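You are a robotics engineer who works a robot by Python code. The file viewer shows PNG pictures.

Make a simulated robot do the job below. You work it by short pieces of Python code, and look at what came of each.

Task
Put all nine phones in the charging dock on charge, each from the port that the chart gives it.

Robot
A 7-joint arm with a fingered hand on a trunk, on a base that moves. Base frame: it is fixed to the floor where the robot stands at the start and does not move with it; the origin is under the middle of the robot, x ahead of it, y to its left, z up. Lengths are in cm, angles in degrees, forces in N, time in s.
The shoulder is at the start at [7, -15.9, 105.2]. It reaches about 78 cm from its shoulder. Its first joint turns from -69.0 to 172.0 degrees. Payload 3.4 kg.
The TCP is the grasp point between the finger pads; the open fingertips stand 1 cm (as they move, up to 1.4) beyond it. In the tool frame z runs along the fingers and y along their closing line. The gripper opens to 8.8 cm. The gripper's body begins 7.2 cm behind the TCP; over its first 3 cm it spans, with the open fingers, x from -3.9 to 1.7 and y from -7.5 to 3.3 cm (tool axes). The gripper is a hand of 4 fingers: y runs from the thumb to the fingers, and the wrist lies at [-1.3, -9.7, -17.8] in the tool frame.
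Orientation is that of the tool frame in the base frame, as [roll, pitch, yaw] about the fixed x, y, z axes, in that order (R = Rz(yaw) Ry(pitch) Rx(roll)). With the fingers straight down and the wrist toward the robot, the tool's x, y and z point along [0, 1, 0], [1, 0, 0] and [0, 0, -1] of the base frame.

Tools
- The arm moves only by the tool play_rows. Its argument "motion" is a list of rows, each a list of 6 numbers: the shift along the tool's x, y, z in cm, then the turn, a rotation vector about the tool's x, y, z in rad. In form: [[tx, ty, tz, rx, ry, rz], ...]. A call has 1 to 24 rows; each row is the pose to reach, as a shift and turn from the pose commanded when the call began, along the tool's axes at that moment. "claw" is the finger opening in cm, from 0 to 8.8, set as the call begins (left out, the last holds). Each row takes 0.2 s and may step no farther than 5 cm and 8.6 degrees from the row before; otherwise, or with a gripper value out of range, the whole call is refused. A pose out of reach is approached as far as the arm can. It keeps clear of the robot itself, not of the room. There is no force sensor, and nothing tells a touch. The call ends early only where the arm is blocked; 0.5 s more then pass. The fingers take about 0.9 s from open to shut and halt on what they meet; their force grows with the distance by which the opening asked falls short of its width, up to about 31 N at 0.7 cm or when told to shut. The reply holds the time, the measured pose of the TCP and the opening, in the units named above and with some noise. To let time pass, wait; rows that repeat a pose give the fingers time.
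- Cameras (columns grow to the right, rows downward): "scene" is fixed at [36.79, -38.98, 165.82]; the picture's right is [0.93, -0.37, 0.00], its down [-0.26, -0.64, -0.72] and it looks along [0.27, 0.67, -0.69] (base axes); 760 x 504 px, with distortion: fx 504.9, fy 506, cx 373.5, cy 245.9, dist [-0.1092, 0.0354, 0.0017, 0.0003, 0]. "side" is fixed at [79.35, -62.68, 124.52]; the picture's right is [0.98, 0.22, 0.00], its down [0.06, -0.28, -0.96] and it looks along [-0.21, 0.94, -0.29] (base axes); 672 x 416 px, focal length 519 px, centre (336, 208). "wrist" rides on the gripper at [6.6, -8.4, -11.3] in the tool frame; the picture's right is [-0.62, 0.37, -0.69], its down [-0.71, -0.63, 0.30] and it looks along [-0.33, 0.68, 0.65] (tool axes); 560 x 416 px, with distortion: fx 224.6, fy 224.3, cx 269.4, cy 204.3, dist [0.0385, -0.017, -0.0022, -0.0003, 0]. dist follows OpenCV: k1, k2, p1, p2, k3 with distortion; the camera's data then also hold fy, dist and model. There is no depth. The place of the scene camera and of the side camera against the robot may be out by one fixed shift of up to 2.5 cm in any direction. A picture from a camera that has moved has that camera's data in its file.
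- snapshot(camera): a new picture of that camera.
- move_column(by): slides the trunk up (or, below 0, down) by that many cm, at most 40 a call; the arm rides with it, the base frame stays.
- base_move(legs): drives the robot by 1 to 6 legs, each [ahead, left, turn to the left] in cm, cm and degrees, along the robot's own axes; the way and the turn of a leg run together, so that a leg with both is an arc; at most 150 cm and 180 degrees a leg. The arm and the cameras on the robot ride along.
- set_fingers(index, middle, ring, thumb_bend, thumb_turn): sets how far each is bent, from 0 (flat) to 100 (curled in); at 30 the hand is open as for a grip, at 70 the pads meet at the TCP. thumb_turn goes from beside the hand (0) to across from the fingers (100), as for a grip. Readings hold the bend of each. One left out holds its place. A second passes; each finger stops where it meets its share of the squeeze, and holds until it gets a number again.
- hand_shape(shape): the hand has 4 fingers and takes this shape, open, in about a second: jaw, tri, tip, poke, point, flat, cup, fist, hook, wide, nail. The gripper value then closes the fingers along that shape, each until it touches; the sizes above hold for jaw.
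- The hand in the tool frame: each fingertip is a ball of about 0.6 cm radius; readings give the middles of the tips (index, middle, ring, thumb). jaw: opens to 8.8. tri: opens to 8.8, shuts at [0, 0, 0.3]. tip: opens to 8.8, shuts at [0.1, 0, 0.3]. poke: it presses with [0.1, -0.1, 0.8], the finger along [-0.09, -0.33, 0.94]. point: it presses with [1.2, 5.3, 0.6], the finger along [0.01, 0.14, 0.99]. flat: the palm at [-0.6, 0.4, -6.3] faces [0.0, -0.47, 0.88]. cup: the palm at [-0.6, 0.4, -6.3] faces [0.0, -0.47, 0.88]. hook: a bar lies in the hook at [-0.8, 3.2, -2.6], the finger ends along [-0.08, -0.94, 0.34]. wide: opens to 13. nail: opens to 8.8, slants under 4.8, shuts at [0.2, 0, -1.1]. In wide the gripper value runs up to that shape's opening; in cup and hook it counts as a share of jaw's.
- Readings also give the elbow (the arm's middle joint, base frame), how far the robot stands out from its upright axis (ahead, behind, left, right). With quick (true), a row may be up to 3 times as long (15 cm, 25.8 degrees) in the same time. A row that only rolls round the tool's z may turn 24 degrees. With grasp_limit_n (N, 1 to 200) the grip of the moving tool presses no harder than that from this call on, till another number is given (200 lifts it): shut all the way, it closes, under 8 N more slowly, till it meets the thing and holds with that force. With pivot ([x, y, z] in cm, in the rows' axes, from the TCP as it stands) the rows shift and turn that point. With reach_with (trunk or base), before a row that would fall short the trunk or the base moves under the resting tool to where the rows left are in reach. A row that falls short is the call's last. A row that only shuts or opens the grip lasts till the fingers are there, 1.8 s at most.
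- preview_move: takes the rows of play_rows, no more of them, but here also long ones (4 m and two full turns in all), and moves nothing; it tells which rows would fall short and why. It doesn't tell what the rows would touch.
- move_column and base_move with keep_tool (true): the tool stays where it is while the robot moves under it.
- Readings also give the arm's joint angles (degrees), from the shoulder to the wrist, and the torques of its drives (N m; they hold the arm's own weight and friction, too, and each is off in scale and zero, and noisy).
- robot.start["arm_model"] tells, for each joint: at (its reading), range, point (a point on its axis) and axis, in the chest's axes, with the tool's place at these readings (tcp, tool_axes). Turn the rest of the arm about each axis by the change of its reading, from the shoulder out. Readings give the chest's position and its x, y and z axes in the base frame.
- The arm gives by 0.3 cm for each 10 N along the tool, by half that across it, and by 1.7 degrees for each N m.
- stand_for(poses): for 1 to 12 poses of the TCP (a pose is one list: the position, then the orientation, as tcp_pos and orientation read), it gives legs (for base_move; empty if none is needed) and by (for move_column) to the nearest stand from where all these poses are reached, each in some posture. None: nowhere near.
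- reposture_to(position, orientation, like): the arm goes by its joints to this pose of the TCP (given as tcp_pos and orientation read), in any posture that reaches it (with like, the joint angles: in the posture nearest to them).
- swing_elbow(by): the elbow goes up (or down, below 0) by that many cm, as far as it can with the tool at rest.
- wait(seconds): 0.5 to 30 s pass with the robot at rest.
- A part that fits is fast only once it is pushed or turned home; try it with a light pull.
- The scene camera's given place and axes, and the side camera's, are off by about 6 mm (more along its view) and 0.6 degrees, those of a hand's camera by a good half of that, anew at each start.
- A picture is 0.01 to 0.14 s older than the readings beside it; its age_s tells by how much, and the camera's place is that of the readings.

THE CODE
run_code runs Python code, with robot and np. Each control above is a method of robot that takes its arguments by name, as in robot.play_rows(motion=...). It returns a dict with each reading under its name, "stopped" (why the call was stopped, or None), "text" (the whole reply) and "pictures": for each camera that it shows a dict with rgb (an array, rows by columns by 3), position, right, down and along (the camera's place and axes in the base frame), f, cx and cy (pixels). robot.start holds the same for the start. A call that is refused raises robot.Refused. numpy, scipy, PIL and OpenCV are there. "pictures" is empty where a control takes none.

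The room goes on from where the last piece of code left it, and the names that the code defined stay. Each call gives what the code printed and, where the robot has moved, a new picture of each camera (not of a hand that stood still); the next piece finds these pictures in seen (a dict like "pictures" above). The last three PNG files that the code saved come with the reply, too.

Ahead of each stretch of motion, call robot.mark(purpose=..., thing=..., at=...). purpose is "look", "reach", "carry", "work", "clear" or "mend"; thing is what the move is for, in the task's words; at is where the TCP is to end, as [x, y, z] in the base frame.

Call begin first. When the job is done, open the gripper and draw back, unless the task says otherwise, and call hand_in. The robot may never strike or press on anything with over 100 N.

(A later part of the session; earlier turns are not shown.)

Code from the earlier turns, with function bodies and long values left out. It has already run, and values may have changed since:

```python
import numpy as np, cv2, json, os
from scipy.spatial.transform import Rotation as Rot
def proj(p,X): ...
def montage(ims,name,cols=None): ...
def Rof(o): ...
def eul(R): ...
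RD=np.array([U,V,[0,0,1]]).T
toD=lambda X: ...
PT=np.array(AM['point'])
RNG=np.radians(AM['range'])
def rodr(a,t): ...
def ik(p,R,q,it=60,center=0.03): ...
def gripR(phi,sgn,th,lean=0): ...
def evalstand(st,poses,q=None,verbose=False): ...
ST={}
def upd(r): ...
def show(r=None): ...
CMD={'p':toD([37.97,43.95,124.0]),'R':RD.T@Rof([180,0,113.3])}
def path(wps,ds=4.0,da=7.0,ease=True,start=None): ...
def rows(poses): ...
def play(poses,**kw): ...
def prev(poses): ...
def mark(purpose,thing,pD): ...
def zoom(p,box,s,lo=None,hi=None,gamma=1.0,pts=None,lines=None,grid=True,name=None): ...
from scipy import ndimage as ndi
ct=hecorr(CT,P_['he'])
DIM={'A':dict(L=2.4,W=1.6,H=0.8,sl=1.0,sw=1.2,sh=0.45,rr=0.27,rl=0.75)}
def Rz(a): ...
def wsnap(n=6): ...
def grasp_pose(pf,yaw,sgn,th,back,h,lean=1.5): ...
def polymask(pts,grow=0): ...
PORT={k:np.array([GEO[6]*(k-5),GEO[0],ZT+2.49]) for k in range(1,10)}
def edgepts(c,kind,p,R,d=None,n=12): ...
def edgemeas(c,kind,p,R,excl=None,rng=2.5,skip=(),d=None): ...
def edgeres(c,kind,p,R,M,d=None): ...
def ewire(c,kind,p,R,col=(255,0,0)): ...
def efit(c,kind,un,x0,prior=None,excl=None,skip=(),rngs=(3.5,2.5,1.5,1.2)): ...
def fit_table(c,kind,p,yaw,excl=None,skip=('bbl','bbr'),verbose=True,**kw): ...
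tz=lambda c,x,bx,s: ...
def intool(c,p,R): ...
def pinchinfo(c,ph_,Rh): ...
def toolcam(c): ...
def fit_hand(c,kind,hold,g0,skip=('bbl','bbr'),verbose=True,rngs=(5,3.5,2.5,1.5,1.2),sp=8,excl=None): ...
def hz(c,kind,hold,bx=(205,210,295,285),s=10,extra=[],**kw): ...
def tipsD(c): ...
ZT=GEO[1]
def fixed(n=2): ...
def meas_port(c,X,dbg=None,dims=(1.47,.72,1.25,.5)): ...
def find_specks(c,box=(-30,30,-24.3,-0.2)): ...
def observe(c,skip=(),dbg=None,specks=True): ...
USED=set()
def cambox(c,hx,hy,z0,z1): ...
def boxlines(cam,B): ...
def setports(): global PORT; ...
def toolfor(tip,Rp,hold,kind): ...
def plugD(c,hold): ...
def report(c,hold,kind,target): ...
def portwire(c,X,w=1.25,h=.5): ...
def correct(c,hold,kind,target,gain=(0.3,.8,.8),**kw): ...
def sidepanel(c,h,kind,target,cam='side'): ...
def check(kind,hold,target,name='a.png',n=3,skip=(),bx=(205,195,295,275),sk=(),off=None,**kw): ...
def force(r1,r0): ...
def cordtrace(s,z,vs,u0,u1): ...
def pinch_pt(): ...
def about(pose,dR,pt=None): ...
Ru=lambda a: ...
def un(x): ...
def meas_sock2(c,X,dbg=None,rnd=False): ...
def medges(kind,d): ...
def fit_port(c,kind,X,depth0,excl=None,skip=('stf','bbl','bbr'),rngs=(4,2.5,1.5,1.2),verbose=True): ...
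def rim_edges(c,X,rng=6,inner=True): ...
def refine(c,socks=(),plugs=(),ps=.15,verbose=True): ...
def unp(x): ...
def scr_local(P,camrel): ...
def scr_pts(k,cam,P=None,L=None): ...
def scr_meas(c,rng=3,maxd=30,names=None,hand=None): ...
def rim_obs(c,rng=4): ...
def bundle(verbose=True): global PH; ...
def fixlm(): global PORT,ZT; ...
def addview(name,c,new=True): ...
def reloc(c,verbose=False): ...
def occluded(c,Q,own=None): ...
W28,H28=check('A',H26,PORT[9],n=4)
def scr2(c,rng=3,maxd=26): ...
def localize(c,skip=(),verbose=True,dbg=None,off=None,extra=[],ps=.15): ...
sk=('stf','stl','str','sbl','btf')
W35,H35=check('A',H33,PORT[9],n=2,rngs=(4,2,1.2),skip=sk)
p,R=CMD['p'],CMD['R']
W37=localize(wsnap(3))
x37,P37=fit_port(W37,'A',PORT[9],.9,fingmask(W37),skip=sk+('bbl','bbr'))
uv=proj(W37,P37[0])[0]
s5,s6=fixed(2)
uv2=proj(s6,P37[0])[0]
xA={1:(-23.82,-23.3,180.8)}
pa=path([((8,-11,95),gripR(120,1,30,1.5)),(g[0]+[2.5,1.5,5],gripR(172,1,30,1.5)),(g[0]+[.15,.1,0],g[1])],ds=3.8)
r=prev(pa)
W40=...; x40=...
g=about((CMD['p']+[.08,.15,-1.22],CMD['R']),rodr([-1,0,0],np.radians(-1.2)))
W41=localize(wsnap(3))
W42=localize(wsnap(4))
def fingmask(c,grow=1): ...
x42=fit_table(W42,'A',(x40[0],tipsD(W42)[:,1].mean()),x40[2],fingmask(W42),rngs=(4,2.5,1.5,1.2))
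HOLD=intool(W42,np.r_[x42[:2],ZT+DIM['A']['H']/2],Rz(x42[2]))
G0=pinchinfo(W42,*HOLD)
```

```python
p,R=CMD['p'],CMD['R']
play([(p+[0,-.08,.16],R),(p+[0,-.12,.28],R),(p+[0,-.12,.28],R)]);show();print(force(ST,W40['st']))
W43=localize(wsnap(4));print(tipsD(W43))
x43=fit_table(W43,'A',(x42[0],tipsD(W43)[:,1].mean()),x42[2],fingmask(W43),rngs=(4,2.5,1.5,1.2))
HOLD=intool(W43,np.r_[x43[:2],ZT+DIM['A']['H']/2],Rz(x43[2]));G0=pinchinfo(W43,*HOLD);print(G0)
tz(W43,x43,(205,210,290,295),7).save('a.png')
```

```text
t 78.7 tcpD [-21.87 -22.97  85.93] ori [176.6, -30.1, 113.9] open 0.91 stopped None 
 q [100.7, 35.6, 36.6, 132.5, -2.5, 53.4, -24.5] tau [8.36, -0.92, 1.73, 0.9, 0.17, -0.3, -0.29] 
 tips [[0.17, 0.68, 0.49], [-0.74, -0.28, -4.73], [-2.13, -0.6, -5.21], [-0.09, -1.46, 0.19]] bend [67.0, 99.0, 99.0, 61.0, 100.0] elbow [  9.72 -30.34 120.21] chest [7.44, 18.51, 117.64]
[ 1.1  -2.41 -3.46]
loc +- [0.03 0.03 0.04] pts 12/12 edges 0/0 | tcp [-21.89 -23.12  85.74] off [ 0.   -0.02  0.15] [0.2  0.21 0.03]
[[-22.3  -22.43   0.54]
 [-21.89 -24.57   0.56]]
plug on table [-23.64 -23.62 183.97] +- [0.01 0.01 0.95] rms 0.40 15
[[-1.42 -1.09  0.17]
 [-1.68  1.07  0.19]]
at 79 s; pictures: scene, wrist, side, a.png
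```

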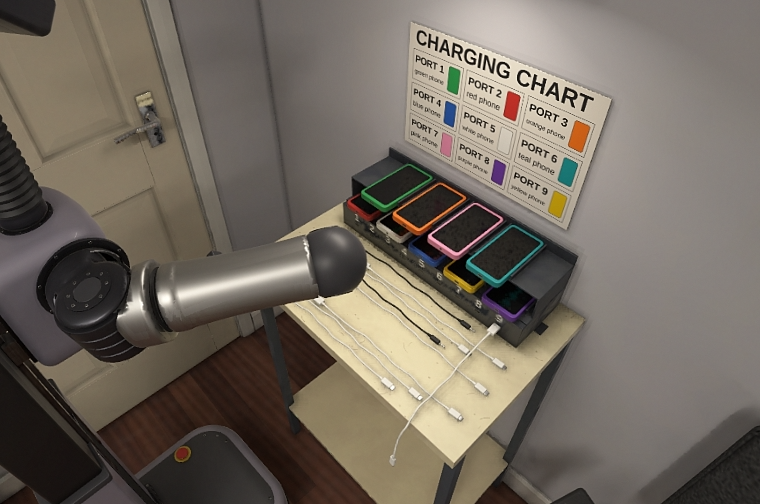

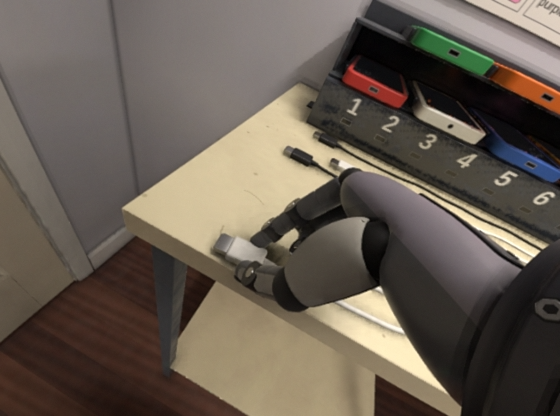

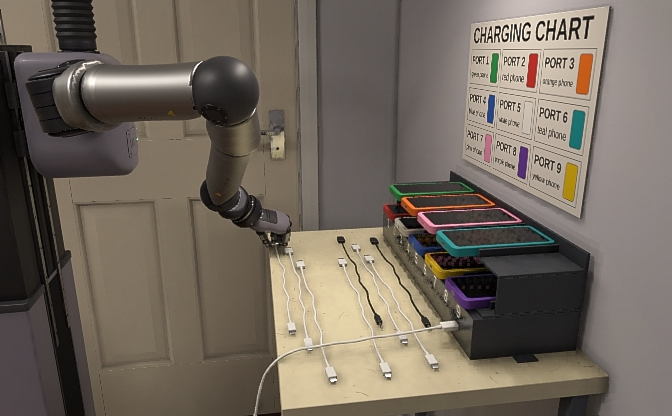

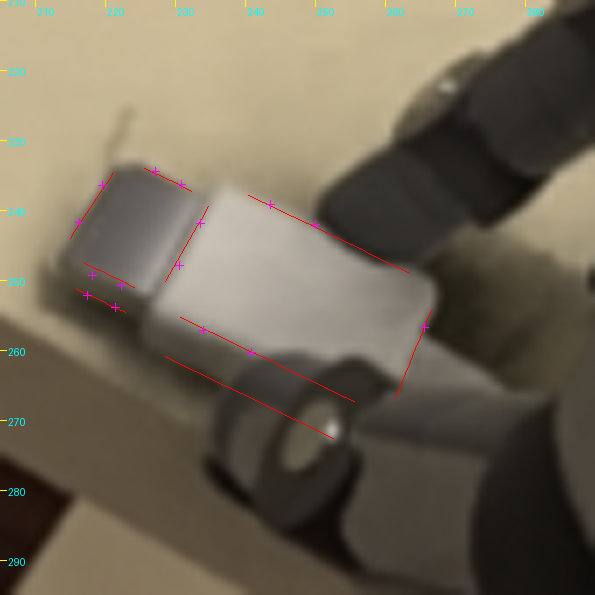

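```python
mark('carry','USB plug of the cable for port 8',PORT[8]+[0,-2.5,0])
p,R=CMD['p'],CMD['R']
play([(p+[0,0,z],R) for z in(.6,1.5,2.6)]);show()
W44=localize(wsnap(4));H44=fit_hand(W44,'A',HOLD,G0,skip=());print(eul(plugD(W44,H44)[1]),W44['eres'])
hz(W44,'A',H44,(205,210,290,295),7,name='a.png')
```

```text
t 79.8 tcpD [-21.92 -23.34  88.48] ori [177.0, -30.0, 113.8] open 1.07 stopped None 
 q [106.1, 36.3, 36.6, 136.2, 2.2, 53.0, -25.7] tau [10.83, -0.2, 3.7, 0.63, -0.32, 0.1, -0.2] 
 tips [[0.13, 0.79, 0.41], [-0.68, -0.15, -4.93], [-2.13, -0.42, -5.5], [0.11, -1.59, 0.26]] bend [67.0, 100.0, 100.0, 60.0, 100.0] elbow [ 10.08 -30.48 121.65] chest [7.45, 18.51, 117.64]
loc +- [0.03 0.03 0.04] pts 14/14 edges 0/0 | tcp [-21.97 -23.38  88.25] off [-0.07 -0.27  0.06] [-0.04  0.1   0.05]
in hand d [ 0.06 -0.01  0.07 -2.46 -3.84 -1.82] +- [0.01 0.02 0.04 1.25 2.33 1.46] rms 0.21 16 tip [ 2.2  -0.48  1.64]
[  -2.15   -3.78 -177.76] [('btl', -0.1), ('bbl', -0.3), ('stl', 0.3), ('stl', 0.4), ('sbl', -0.2), ('sbl', -0.1), ('btr', 0.1), ('btr', 0.1), ('btr', -0.4), ('str', -0.0), ('str', 0.1), ('btf', 0.1), ('btf', 0.2), ('btb', -0.1), ('stf', -0.0), ('stf', -0.2)]
at 80 s; pictures: scene, wrist, side, a.png
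```

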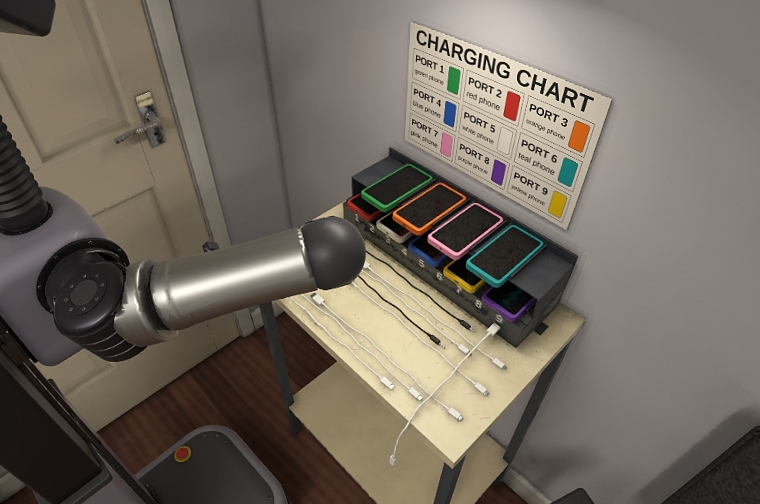

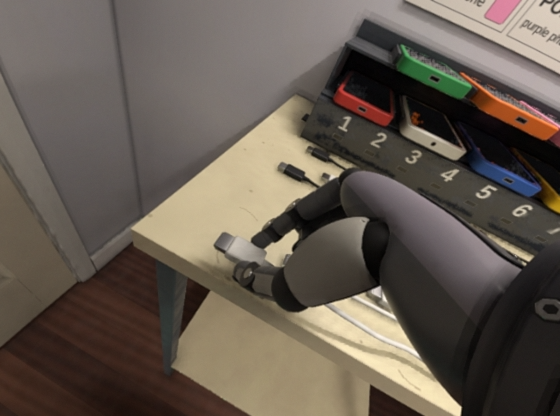

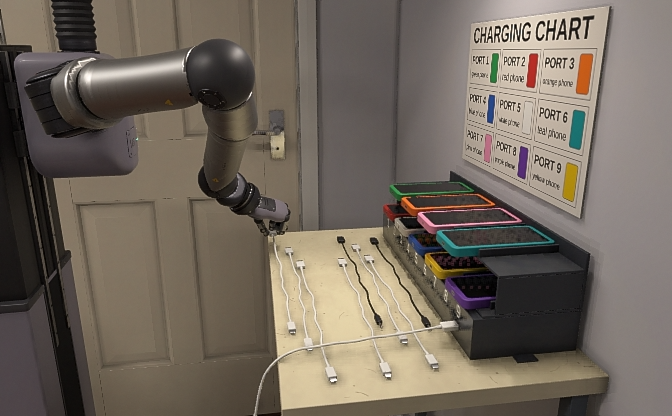

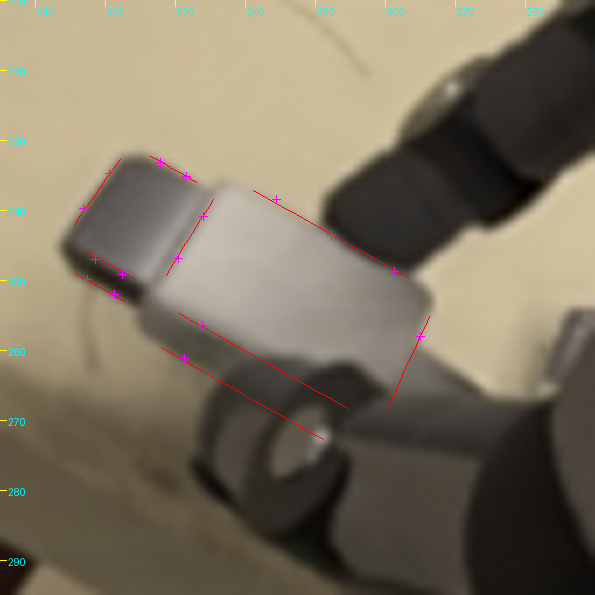

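```python
import inspect
a,b=fixed(2)
zoom(a,(0,0,760,504),1.6,name='a.png')
zoom(b,(0,0,672,416),1.8,name='b.png')
c=wsnap(1);zoom(c,(0,0,560,416),2,name='c.png')
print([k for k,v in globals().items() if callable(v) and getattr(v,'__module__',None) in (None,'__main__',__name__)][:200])
```

```text
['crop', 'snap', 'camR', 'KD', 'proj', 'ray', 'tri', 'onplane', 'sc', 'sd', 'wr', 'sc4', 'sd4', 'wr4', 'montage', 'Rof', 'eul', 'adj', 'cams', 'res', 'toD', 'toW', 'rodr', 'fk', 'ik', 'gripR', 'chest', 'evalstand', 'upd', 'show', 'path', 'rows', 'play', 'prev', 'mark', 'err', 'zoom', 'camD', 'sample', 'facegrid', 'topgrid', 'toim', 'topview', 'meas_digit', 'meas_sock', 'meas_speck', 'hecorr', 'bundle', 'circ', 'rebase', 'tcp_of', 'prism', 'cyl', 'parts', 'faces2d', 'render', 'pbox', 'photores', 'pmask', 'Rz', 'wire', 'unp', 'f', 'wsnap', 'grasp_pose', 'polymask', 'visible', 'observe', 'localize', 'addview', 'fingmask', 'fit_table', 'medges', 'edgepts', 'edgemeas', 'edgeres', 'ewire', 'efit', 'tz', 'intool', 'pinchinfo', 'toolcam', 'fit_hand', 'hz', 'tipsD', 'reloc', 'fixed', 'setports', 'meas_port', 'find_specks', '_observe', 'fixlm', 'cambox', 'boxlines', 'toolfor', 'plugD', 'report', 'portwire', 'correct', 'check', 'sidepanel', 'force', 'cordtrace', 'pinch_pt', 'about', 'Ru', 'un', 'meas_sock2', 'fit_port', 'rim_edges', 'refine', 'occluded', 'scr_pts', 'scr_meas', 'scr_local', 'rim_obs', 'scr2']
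at 80 s; pictures: a.png, b.png, c.png
```

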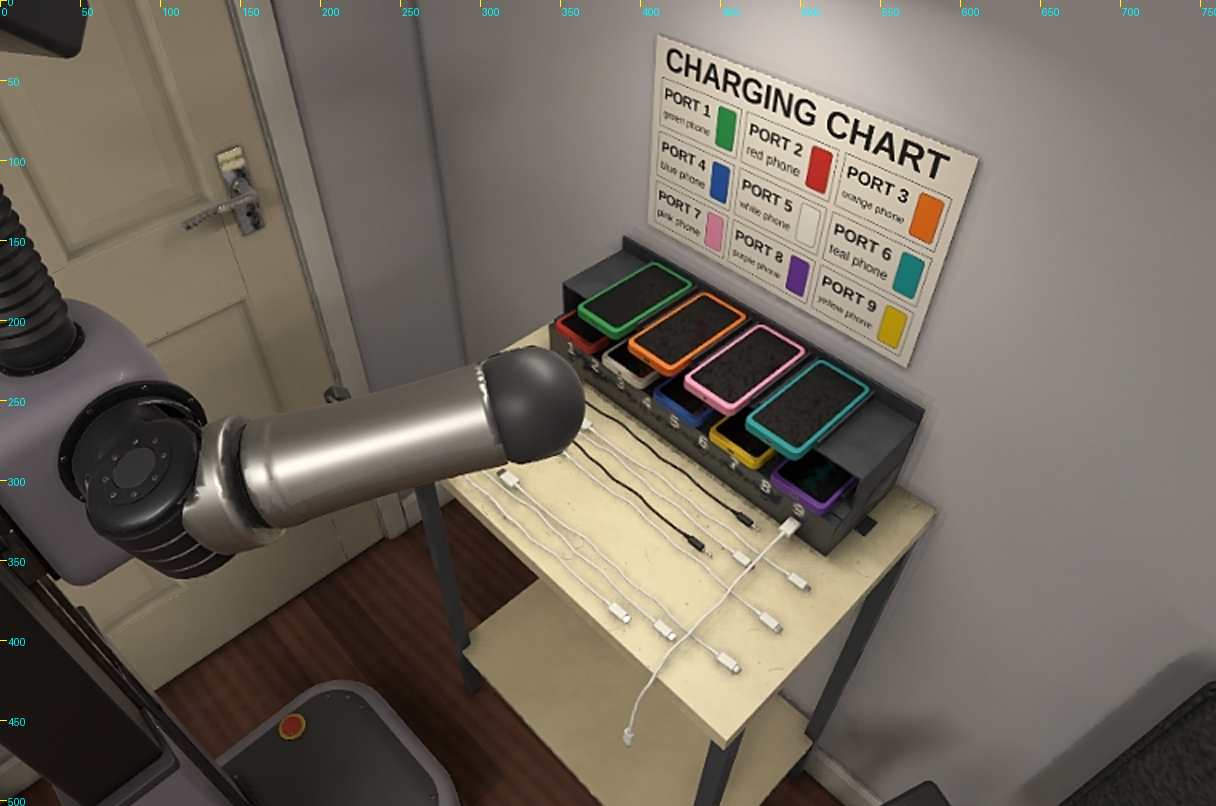

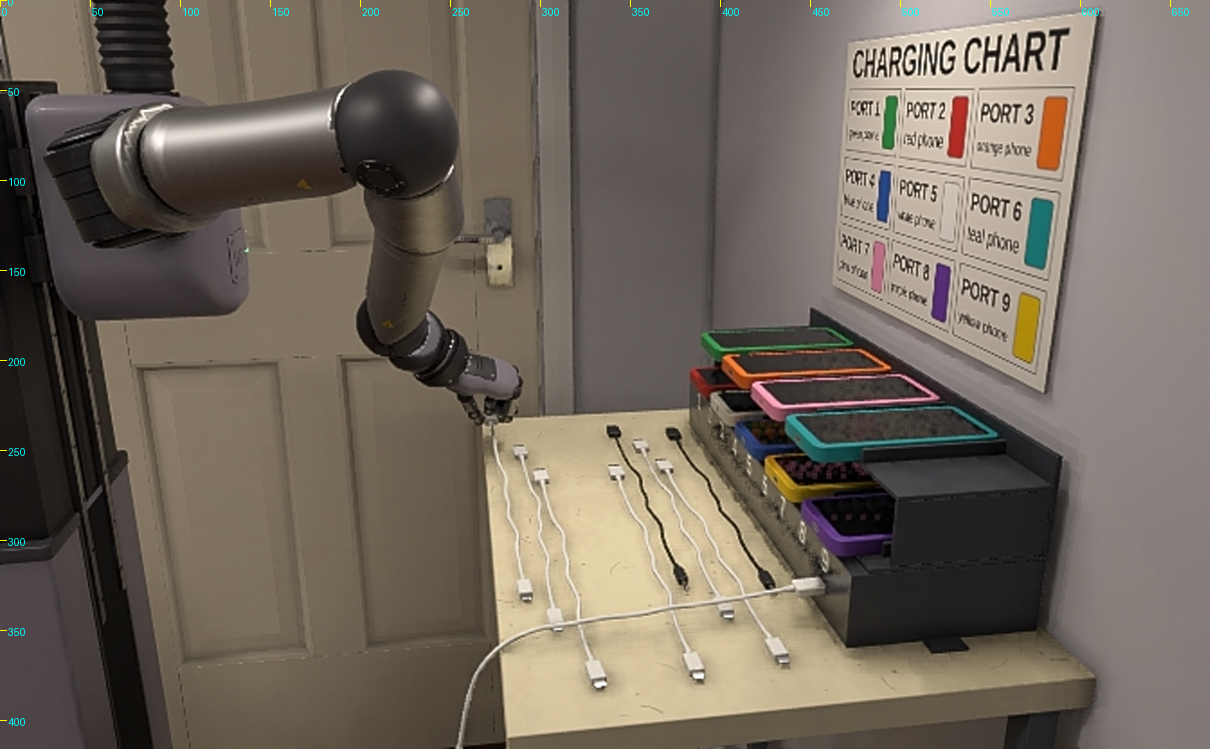

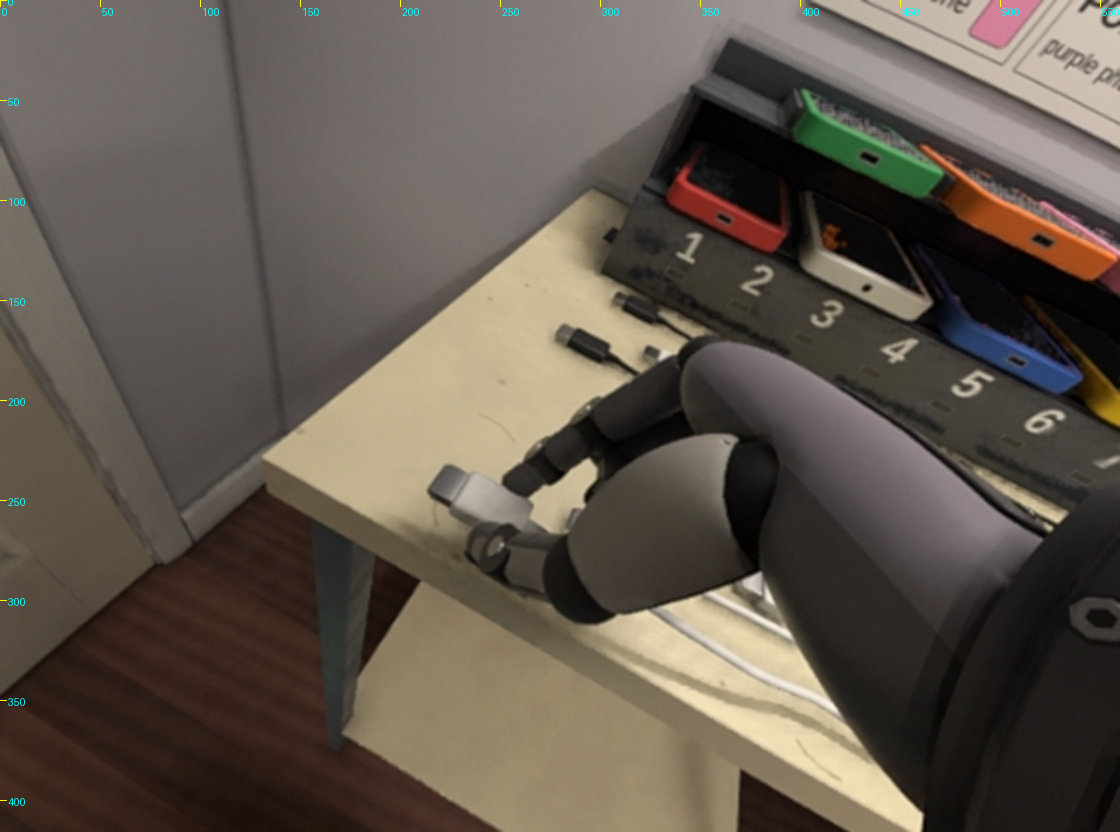

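```python
def holdR(hold,phi,up=0,roll=0):
    """tool axes that give the held plug azimuth phi, nose up by 'up'"""
    return Rz(phi)@Rof([roll,-up,0])@hold[1].T
print(PORT[8],toolfor(PORT[8]+[0,-1.8,0],Rz(90),H44,'A'))
pre=toolfor(PORT[8]+[0,-2.0,0.1],Rz(90),H44,'A')
W=[((-13,-23,102),holdR(H44,178,10)),((1,-21.5,115),holdR(H44,152,18)),((11,-20.5,121),holdR(H44,125,20)),((14,-22.5,114),holdR(H44,114,15)),((15,-21,99),holdR(H44,106,8)),((15,-10,90.5),holdR(H44,95,0)),pre]
P=path(W,ds=3.5,da=6);print(len(P));r=prev(P)
show()
```

```text
[15.01  0.69 87.47] (array([15.42, -3.82, 87.97]), array([[ 0.01,  1.  ,  0.02],
       [ 0.9 , -0.02,  0.44],
       [ 0.44,  0.01, -0.9 ]]))
31
would fall short: row 3, 4, 5, 6, 7, 8, 9, 10, 11, 12, 13, 14, 15, 16, 17, 18, 19, 20 (row 3: joint 4 at its end (1 is at the shoulder); short by 2.3 cm and 1.0 degrees; another posture of the arm reaches the last pose; with reach_with the robot looks for a place from which the rows are in reach)
fingertips at the last pose, as now bent (base frame): [[74.6, 6.3, 87.9], [71.4, 6.2, 92.3], [69.9, 5.9, 92.2], [73.7, 8.5, 88.0]]
t 79.8 tcpD [-21.92 -23.34  88.48] ori [177.0, -30.0, 113.8] open 1.07 stopped None 
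 q [106.1, 36.3, 36.6, 136.2, 2.2, 53.0, -25.7] tau [10.83, -0.2, 3.7, 0.63, -0.32, 0.1, -0.2] 
 tips [[0.13, 0.79, 0.41], [-0.68, -0.15, -4.93], [-2.13, -0.42, -5.5], [0.11, -1.59, 0.26]] bend [67.0, 100.0, 100.0, 60.0, 100.0] elbow [ 10.08 -30.48 121.65] chest [7.45, 18.51, 117.64]
at 80 s; pictures: scene, wrist, side
```

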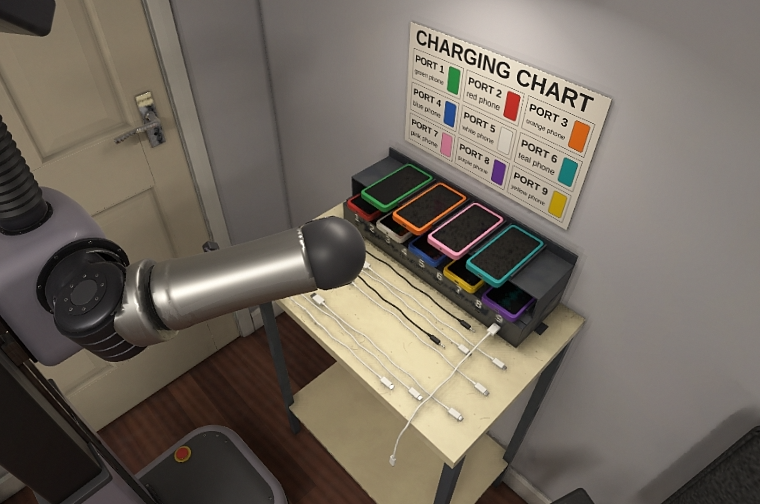

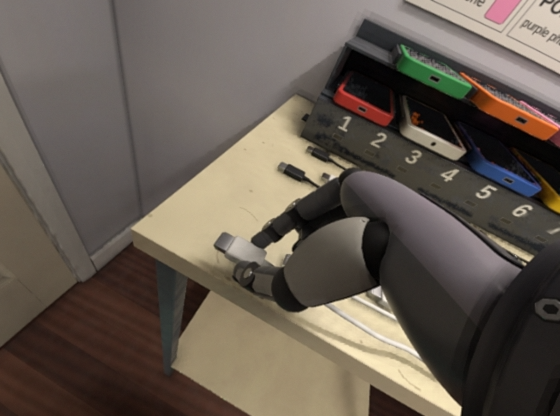

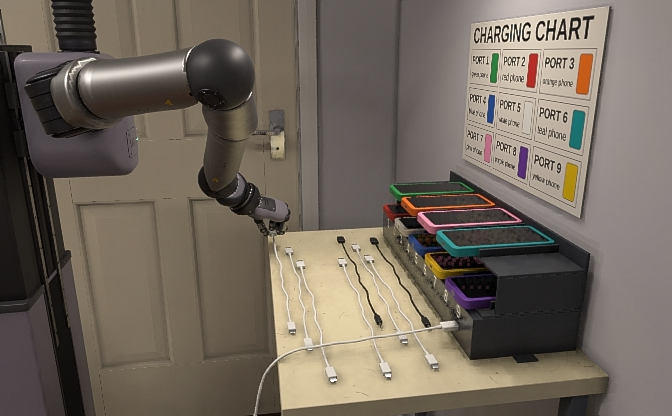

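```python
def simpath(P,q=None,ch=None,verbose=True):
    c=toD(ST['chest position']) if ch is None else ch[0];Rc=RD.T@np.array(ST['chest axes']).T if ch is None else ch[1]
    q=np.radians(ST['joint angles']) if q is None else q;out=[]
    for p,R in P:
        q,e=ik(Rc.T@(np.array(p)-c),Rc.T@R,q,it=14,center=.01);out.append(np.r_[np.degrees(q),e])
    out=np.array(out);m=np.minimum(out[:,:7]-np.degrees(RNG[:,0]),np.degrees(RNG[:,1])-out[:,:7])
    if verbose: print('margins',m.min(0).round(),'at',m.argmin(0),'err',out[:,7].max().round(2),'last q',out[-1,:7].round())
    return out
W=[((-13,-18.5,102),holdR(H44,182,8)),((1,-16.5,115),holdR(H44,152,14)),((11.5,-19.5,121),holdR(H44,122,16)),((14.5,-22.5,114),holdR(H44,114,12)),((15,-21,99),holdR(H44,106,8)),((15,-10,90.5),holdR(H44,95,0)),pre]
P=path(W,ds=3.5,da=6);print(len(P));simpath(P);r=prev(P)
```

```text
34
margins [  0.   0.  92.   0.   1.  66. 100.] at [ 9 15 19 22 27  0 24] err 16.7 last q [109. -11. -33.  89. 125.   7. -20.]
would fall short: row 16, 17 (row 16: joint 4 at its end (1 is at the shoulder); short by 2.4 cm and 1.0 degrees; another posture of the arm reaches the last pose; with reach_with the robot looks for a place from which the rows are in reach)
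fingertips at the last pose, as now bent (base frame): [[74.6, 6.3, 87.9], [71.4, 6.2, 92.3], [69.9, 5.9, 92.2], [73.7, 8.5, 88.0]]
at 80 s; pictures: scene, wrist, side
```

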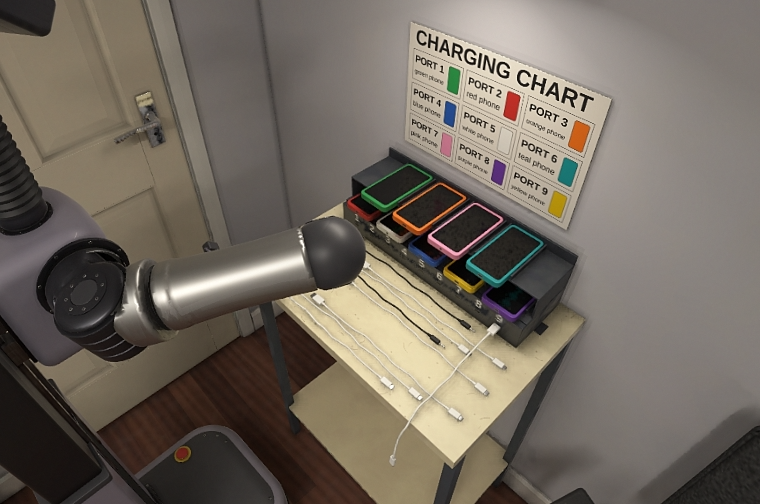

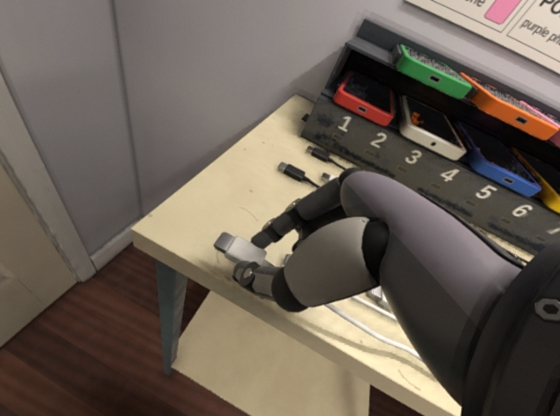

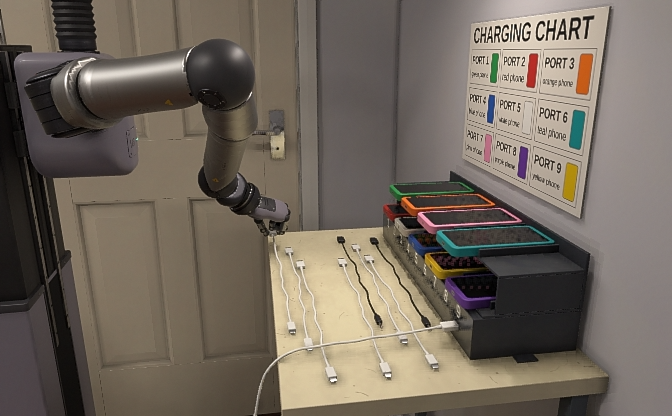

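```python
def posesA():
    L=[]
    for nm,u,v in(('p2',-17.5,-20.9),('p6',-22.5,-9.2),('p9',-20.7,-2.1),('p3',-10,-19)): L.append((nm,(u,v,85.6),gripR(180,1,30)))
    for k in(8,5,1):
        u=PORT[k][0]
        L+=[('top%d'%k,(u,-21,121),holdR(H44,115,10)),('mid%d'%k,(u,-22,105),holdR(H44,105,8)),('port%d'%k,)+toolfor(PORT[k]+[0,1.5,0],Rz(90),H44,'A')]
    return L
res_=[]
for u in(-32,-28,-24,-20):
  for v in(-66,-69,-72):
    for h in(80,92,104):
      for zc in(108,113,118):
        res_.append((round(evalstand((u,v,h,zc),posesA(),q=np.radians(ST['joint angles'])),1),u,v,h,zc))
res_.sort(reverse=True);print(res_[:25])
evalstand(res_[0][1:],posesA(),q=np.radians(ST['joint angles']),verbose=True)
print(toD(ST['chest position']))
```

```text
[(np.float64(6.6), -28, -66, 80, 113), (np.float64(6.2), -20, -66, 92, 108), (np.float64(5.7), -32, -66, 80, 113), (np.float64(3.3), -32, -69, 92, 113), (np.float64(3.2), -24, -69, 92, 113), (np.float64(0.1), -24, -66, 92, 108), (np.float64(0.0), -20, -66, 92, 118), (np.float64(-1.5), -32, -66, 80, 118), (np.float64(-1.7), -20, -66, 104, 108), (np.float64(-1.8), -28, -72, 92, 113), (np.float64(-2.0), -32, -69, 104, 108), (np.float64(-2.5), -32, -69, 104, 113), (np.float64(-3.2), -24, -72, 92, 113), (np.float64(-3.3), -28, -66, 104, 118), (np.float64(-3.4), -32, -66, 92, 108), (np.float64(-3.6), -24, -72, 92, 118), (np.float64(-3.6), -28, -66, 80, 118), (np.float64(-3.6), -28, -72, 104, 118), (np.float64(-3.7), -32, -69, 80, 108), (np.float64(-3.9), -20, -72, 92, 113), (np.float64(-4.1), -32, -69, 80, 113), (np.float64(-5.1), -28, -72, 80, 113), (np.float64(-5.7), -24, -72, 104, 108), (np.float64(-5.7), -28, -69, 92, 108), (np.float64(-5.7), -28, -69, 80, 118)]
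p2 [116.  40.  32. 119.   8.  18. -36.] 0.0 elbow [  8.98 -43.87 120.73]
p6 [110.  17.  36.  89.  20.   5. -33.] 0.0 elbow [ -0.21 -36.96 120.  ]
p9 [103.   8.  31.  63.  18. -11. -26.] 0.0 elbow [ -4.15 -34.98 117.17]
p3 [119.  47.  27. 111.   7.   4. -43.] 0.0 elbow [ 11.43 -46.9  120.38]
top8 [159. -16. -51. 102.  69. -42.  -8.] 0.0 elbow [-14.9  -49.51 138.01]
mid8 [152. -12. -38. 120. 117. -19. -51.] 0.0 elbow [-12.62 -46.33 136.42]
port8 [ 97.  18.  30.  38.  94.  47. -57.] 0.0 elbow [  0.49 -36.32 113.7 ]
top5 [138.  64.  79. 117.  76.  91. -63.] 0.0 elbow [ 14.03 -55.78 123.83]
mid5 [128.  66.  62. 134.  57.  89. -36.] 0.0 elbow [ 14.91 -54.67 120.55]
port5 [ 95.  15.  55.  54.  67.  69. -38.] 0.0 elbow [ -1.55 -35.48 113.84]
top1 [145.  28.  77. 113.  90.  92. -34.] 0.0 elbow [  2.03 -48.47 133.91]
mid1 [138.  16.  61. 125.  84.  86.  -3.] 0.0 elbow [ -2.48 -43.8  132.72]
port1 [ 87. -15.  63.  32.  67.  82. -36.] 0.0 elbow [-15.94 -34.29 110.4 ]
[-19.92 -61.77 117.64]
at 80 s; pictures: none, as the robot has not moved
```

```python
def wristd(p,R):
    c=toD(ST['chest position']);Rc=RD.T@np.array(ST['chest axes']).T
    return np.linalg.norm(np.array(p)+R@[-1.3,-9.7,-17.8]-(c+Rc@PT[1]))
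def prev(poses,v=True):
    if len(poses)>24: poses=[poses[i] for i in np.linspace(0,len(poses)-1,24).round().astype(int)]
    r=robot.preview_move(motion=rows(poses))
    if v: print(r['text'].split('\n')[0][:260])
    return r
print(np.round([wristd(*p) for p in P],1))
for ph_,up in((112,4),(100,4),(85,6),(75,6)):
    W=[((-13,-18.5,102),holdR(H44,180,8)),((1,-16.5,115),holdR(H44,(170+ph_)/2,12)),((12,-19.5,121),holdR(H44,ph_+6,10)),((15.5,-21.8,114),holdR(H44,ph_,up)),((15.5,-21,99),holdR(H44,(ph_*2+90)/3,up)),((15,-10,90.5),holdR(H44,(ph_+270)/4,0)),pre]
    P=path(W,ds=3.5,da=6);print(ph_,len(P),min(wristd(*p) for p in P));r=prev(P)
```

```text
[26.4 26.  25.7 25.5 25.5 25.7 26.1 26.1 25.9 26.  26.4 26.9 27.5 27.9 28.2 28.4 28.5 28.3 27.7 25.6 24.  23.1 22.8 23.1 23.8 25.  27.2 30.1 33.3 36.2 38.8
 41.  43.1 44.9]
112 31 24.3809166269028
every row is in reach
100 33 24.466215983580724
every row is in reach
85 35 24.011704145146584
would fall short: row 15, 16, 17 (row 15: joint 1, 6 at its end (1 is at the shoulder); short by 0.4 cm and 1.0 degrees; another posture of the arm reaches the last pose; with reach_with the robot looks for a place from which the rows are in reach)
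75 39 23.722666768045638
would fall short: row 16, 17 (row 16: joint 1, 6 at its end (1 is at the shoulder); short by 4.0 cm and 3.0 degrees; another posture of the arm reaches the last pose; with reach_with the robot looks for a place from which the rows are in reach)
at 80 s; pictures: scene, wrist, side
```

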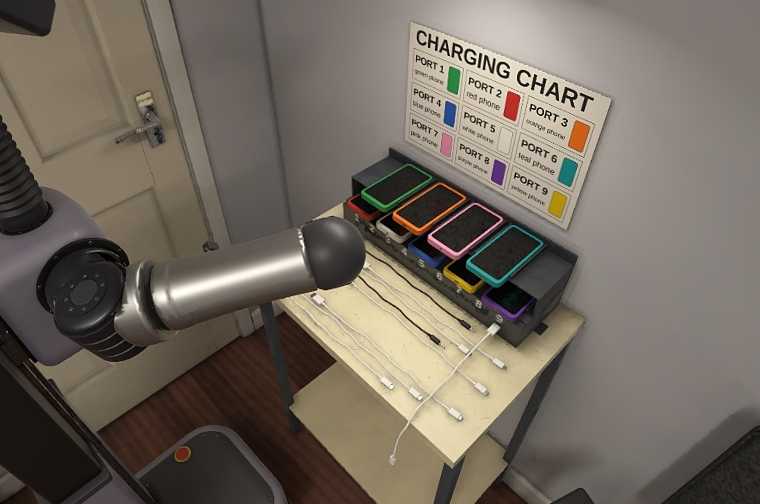

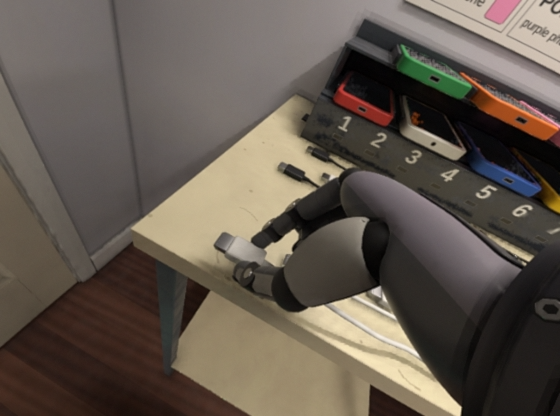

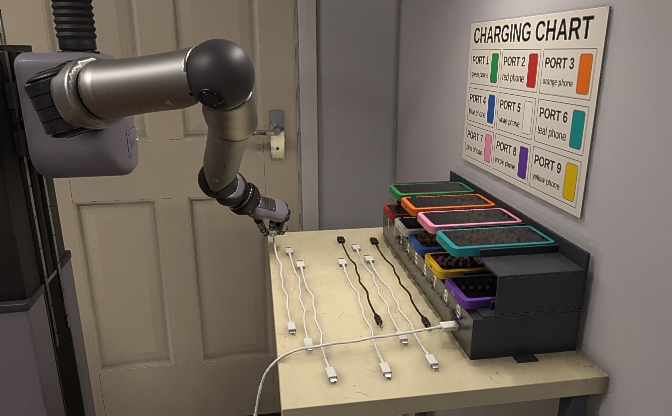

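```python
ph_,up=108,4
W=[((-13,-18.5,102),holdR(H44,180,8)),((1,-16.5,115),holdR(H44,(170+ph_)/2,12)),((12,-19.5,121),holdR(H44,ph_+6,10)),((15.5,-21.8,114),holdR(H44,ph_,up)),((15.5,-21,101),holdR(H44,103,up))]
P=path(W,ds=3.5,da=6);print(len(P));r=prev(P)
if r['text'].startswith('every'):
    mark('carry','USB-A plug of the cable for the purple phone, to port 8',pre[0]);play(P);show()
```

```text
23
every row is in reach
t 86.0 tcpD [ 15.46 -21.13 101.2 ] ori [179.5, -30.2, 33.5] open 0.97 stopped None 
 q [132.2, 109.8, 48.6, 140.3, 34.7, 90.3, -59.1] tau [4.18, -5.85, 4.39, 0.04, -0.42, -0.17, -0.12] 
 tips [[0.13, 0.79, 0.41], [-0.72, -0.19, -4.77], [-2.21, -0.43, -5.45], [-0.05, -1.61, 0.26]] bend [66.0, 100.0, 100.0, 61.0, 100.0] elbow [ 23.07 -57.52 111.36] chest [7.52, 18.5, 117.96]
at 86 s; pictures: scene, wrist, side
```

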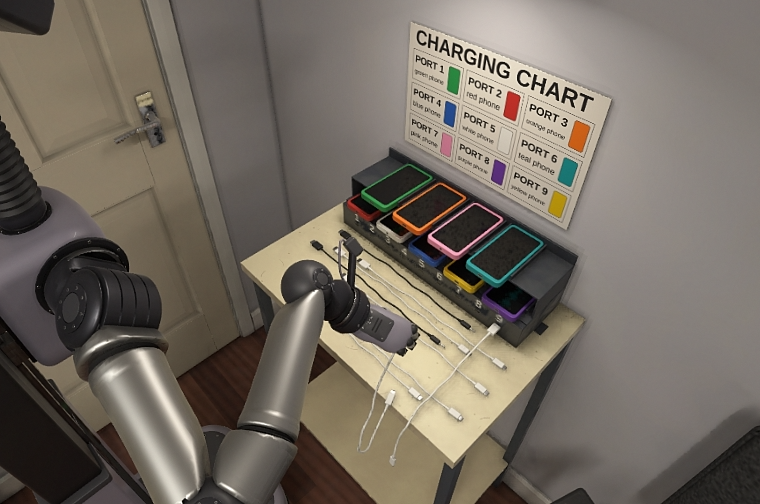

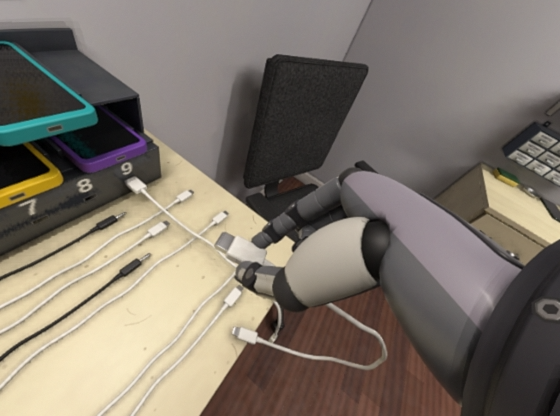

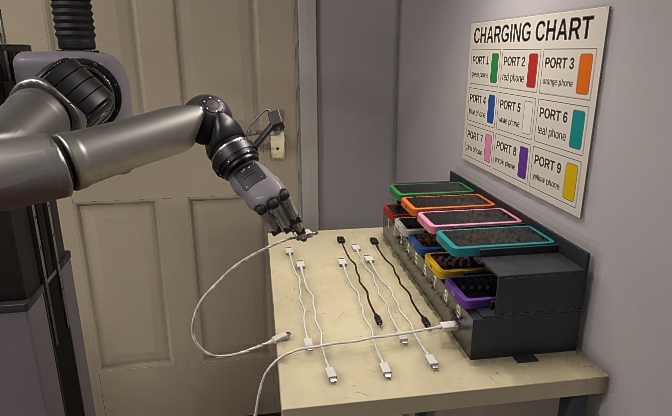

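```python
pre=toolfor(PORT[8]+[0.1,-1.7,0.25],Rz(90),H44,'A')
P=path([((15.3,-12,92),holdR(H44,95,2)),pre],ds=3,da=6);r=prev(P)
if r['text'].startswith('every'):
    play(P);show()
    c,h=check('A',H44,PORT[8])
```

```text
every row is in reach
t 88.8 tcpD [15.61 -3.73 88.29] ori [179.5, -26.2, 20.6] open 1.01 stopped None 
 q [104.9, 50.2, 40.6, 88.0, 53.1, 66.0, -22.2] tau [13.21, -1.37, 3.91, -1.83, -0.48, 0.17, -0.17] 
 tips [[0.13, 0.79, 0.41], [-0.72, -0.19, -4.77], [-2.07, -0.41, -5.55], [0.06, -1.58, 0.25]] bend [66.0, 100.0, 100.0, 61.0, 100.0] elbow [ 15.54 -34.41 120.6 ] chest [7.53, 18.51, 117.69]
loc +- [0.01 0.01 0.01] pts 5/6 edges 33/33 | tcp [15.57 -3.83 87.97] off [ 0.05 -0.12 -0.25] [0.03 0.23 0.12]
in hand d [ 0.01 -0.    0.04 -0.41  1.92 -1.64] +- [0.01 0.02 0.04 1.1  2.01 1.14] rms 0.35 18 tip [ 2.18 -0.39  1.7 ]
tip-target [ 0.23 -1.8  -0.06] roll,pitch(down+),yaw [-0.21  1.89 -1.52]
at 90 s; pictures: scene, wrist, side, a.png
```

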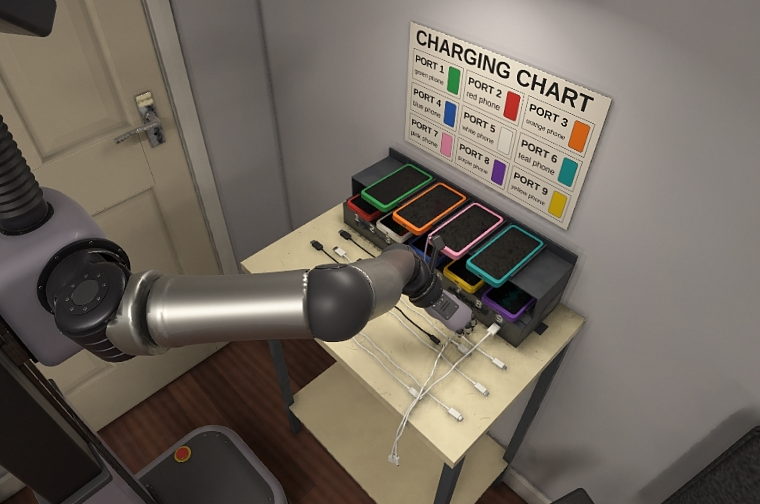

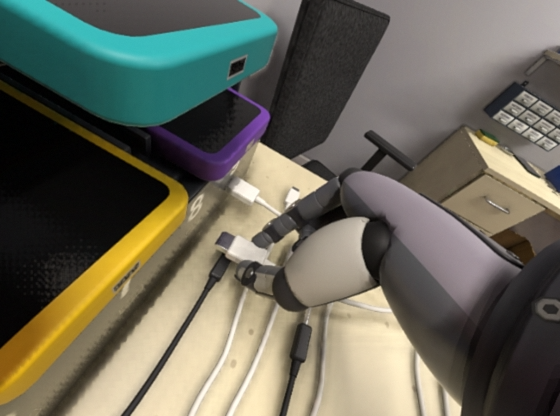

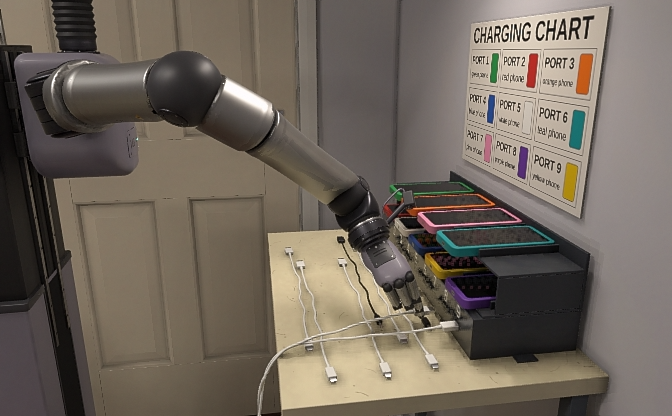

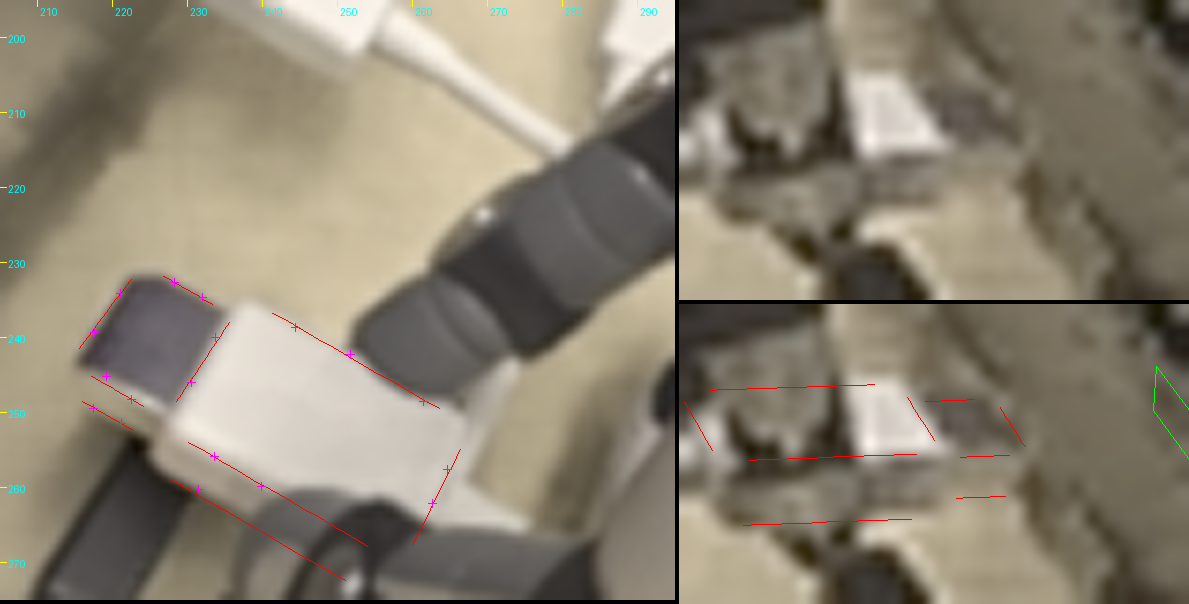

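```python
mark('work','USB-A plug into port 8',toolfor(PORT[8]+[0,.9,0],Rz(90),h,'A')[0])
g=correct(c,h,'A',PORT[8]+[0,-.2,0],gain=(0,.7,.7))
play(path([g],ds=.8));show();R0=dict(ST)
c,h=check('A',h,PORT[8],off=c['off'])
```

```text
t 91.3 tcpD [15.32 -2.14 88.23] ori [179.5, -27.4, 21.7] open 1.01 stopped None 
 q [103.5, 48.2, 41.2, 84.5, 53.2, 63.8, -22.7] tau [12.67, -2.08, 4.33, -2.52, -0.38, 0.09, -0.14] 
 tips [[0.13, 0.79, 0.41], [-0.72, -0.19, -4.77], [-2.07, -0.41, -5.55], [0.06, -1.58, 0.25]] bend [66.0, 100.0, 100.0, 61.0, 100.0] elbow [ 14.15 -33.73 120.36] chest [7.54, 18.52, 117.69]
loc +- [0.02 0.01 0.01] pts 2/4 edges 27/27 | tcp [15.32 -2.25 87.99] off [-0.02 -0.13 -0.23] [-0.07  0.23  0.01]
in hand d [ 0.02 -0.01  0.03 -1.61  1.31 -0.47] +- [0.01 0.02 0.04 1.23 1.87 1.03] rms 0.37 18 tip [ 2.15 -0.37  1.74]
tip-target [-0.05 -0.23 -0.03] roll,pitch(down+),yaw [-1.83  1.96 -1.06]
at 91 s; pictures: scene, wrist, side, a.png
```

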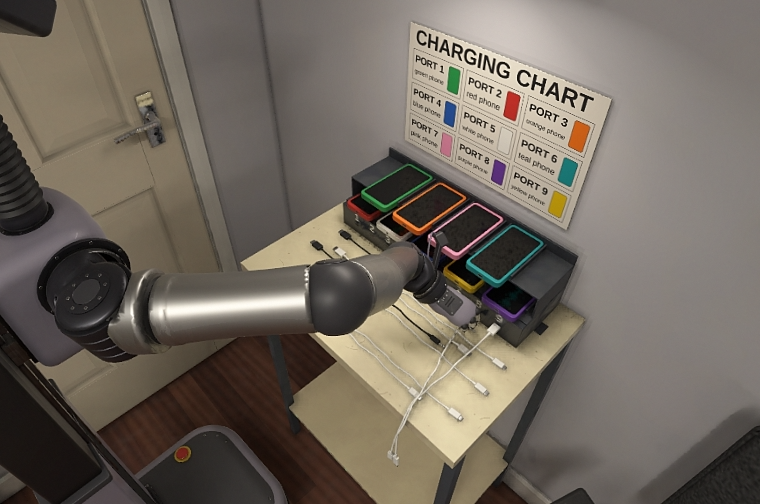

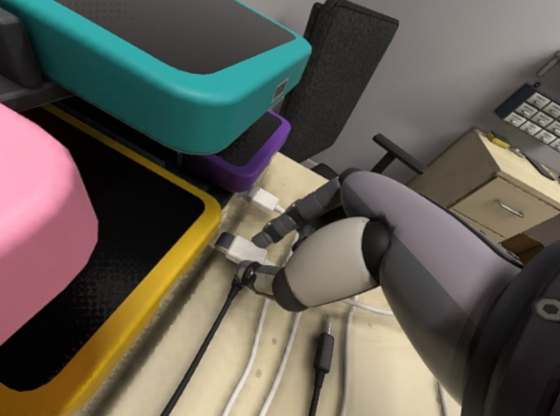

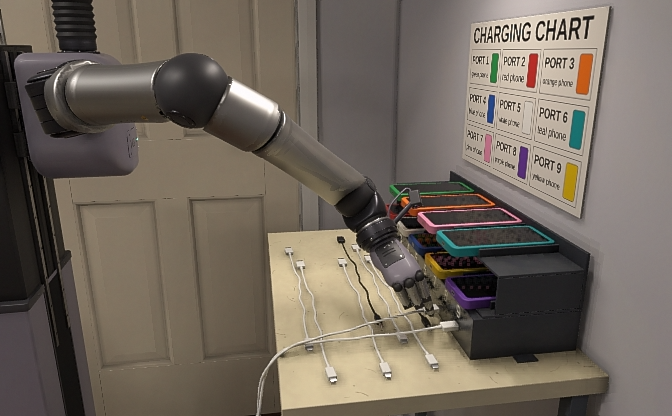

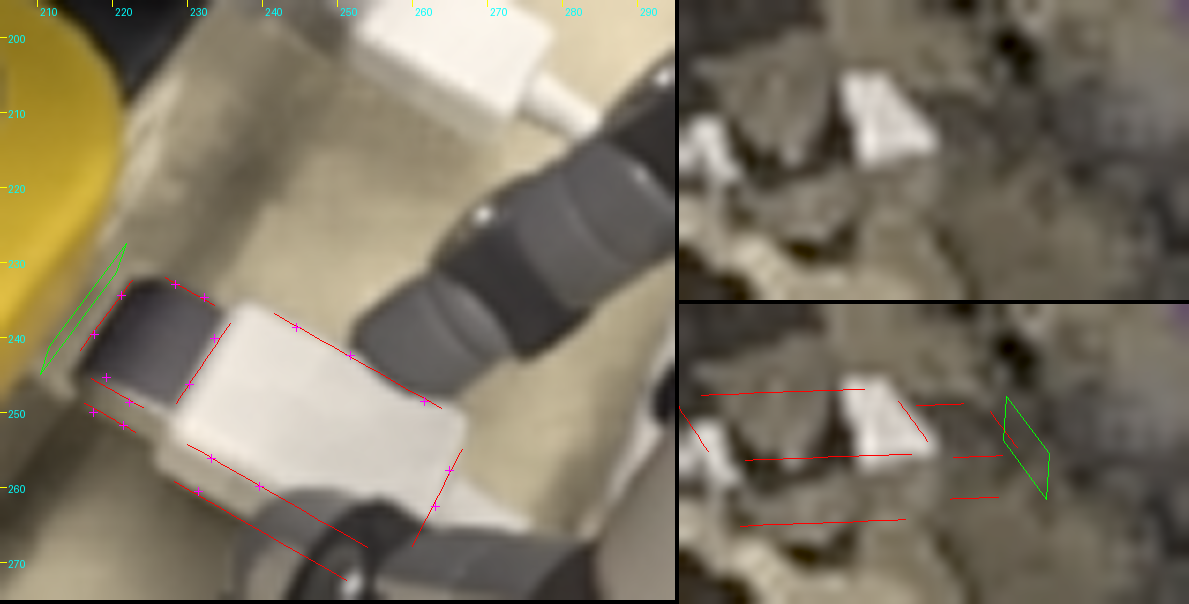

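```python
def nudge(d,n=None,dR=None,**kw):
    d=np.array(d,float);n=n or max(1,int(np.ceil(np.linalg.norm(d)/.35)))
    p0,R0_=CMD['p'].copy(),CMD['R'].copy()
    if dR is None: P=[(p0+d*(i+1)/n,R0_) for i in range(n)]
    else:
        rv=Rot.from_matrix(dR).as_rotvec();P=[]
        for i in range(n):
            p,R=about((p0,R0_),Rot.from_rotvec(rv*(i+1)/n).as_matrix());P.append((p+d*(i+1)/n,R))
    return play(P,**kw)
p0=CMD['p'].copy()
play([(p0+[.05,.15,.03],CMD['R']),(p0+[.05,.4,.03],CMD['R']),(p0+[.05,.65,.03],CMD['R'])]);show();print('F',force(ST,R0))
c,h=check('A',h,PORT[8],off=c['off'],skip=('stf',))
```

```text
t 92.4 tcpD [15.36 -1.73 88.24] ori [179.5, -27.4, 21.7] open 0.84 stopped None 
 q [103.2, 47.4, 41.5, 83.0, 54.1, 63.5, -23.6] tau [14.2, -2.69, 4.94, -2.47, -0.66, -0.29, -0.11] 
 tips [[0.13, 0.79, 0.41], [-0.69, -0.19, -4.89], [-2.07, -0.41, -5.55], [-0.09, -1.4, 0.15]] bend [65.0, 100.0, 100.0, 62.0, 100.0] elbow [ 14.2  -33.82 120.02] chest [7.42, 18.44, 117.66]
F [-1.01  1.74  1.15]
loc +- [0.02 0.01 0.01] pts 2/3 edges 28/28 | tcp [15.38 -1.8  88.2 ] off [-0.01 -0.33 -0.04] [-0.11  0.2   0.01]
in hand d [ 0.03 -0.01  0.03  5.63  2.33  5.13] +- [0.01 0.02 0.04 1.8  3.25 2.07] rms 0.21 14 tip [ 2.01 -0.53  1.75]
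tip-target [-0.14  0.1   0.1 ] roll,pitch(down+),yaw [4.06 4.24 4.12]
at 92 s; pictures: scene, wrist, side, a.png
```

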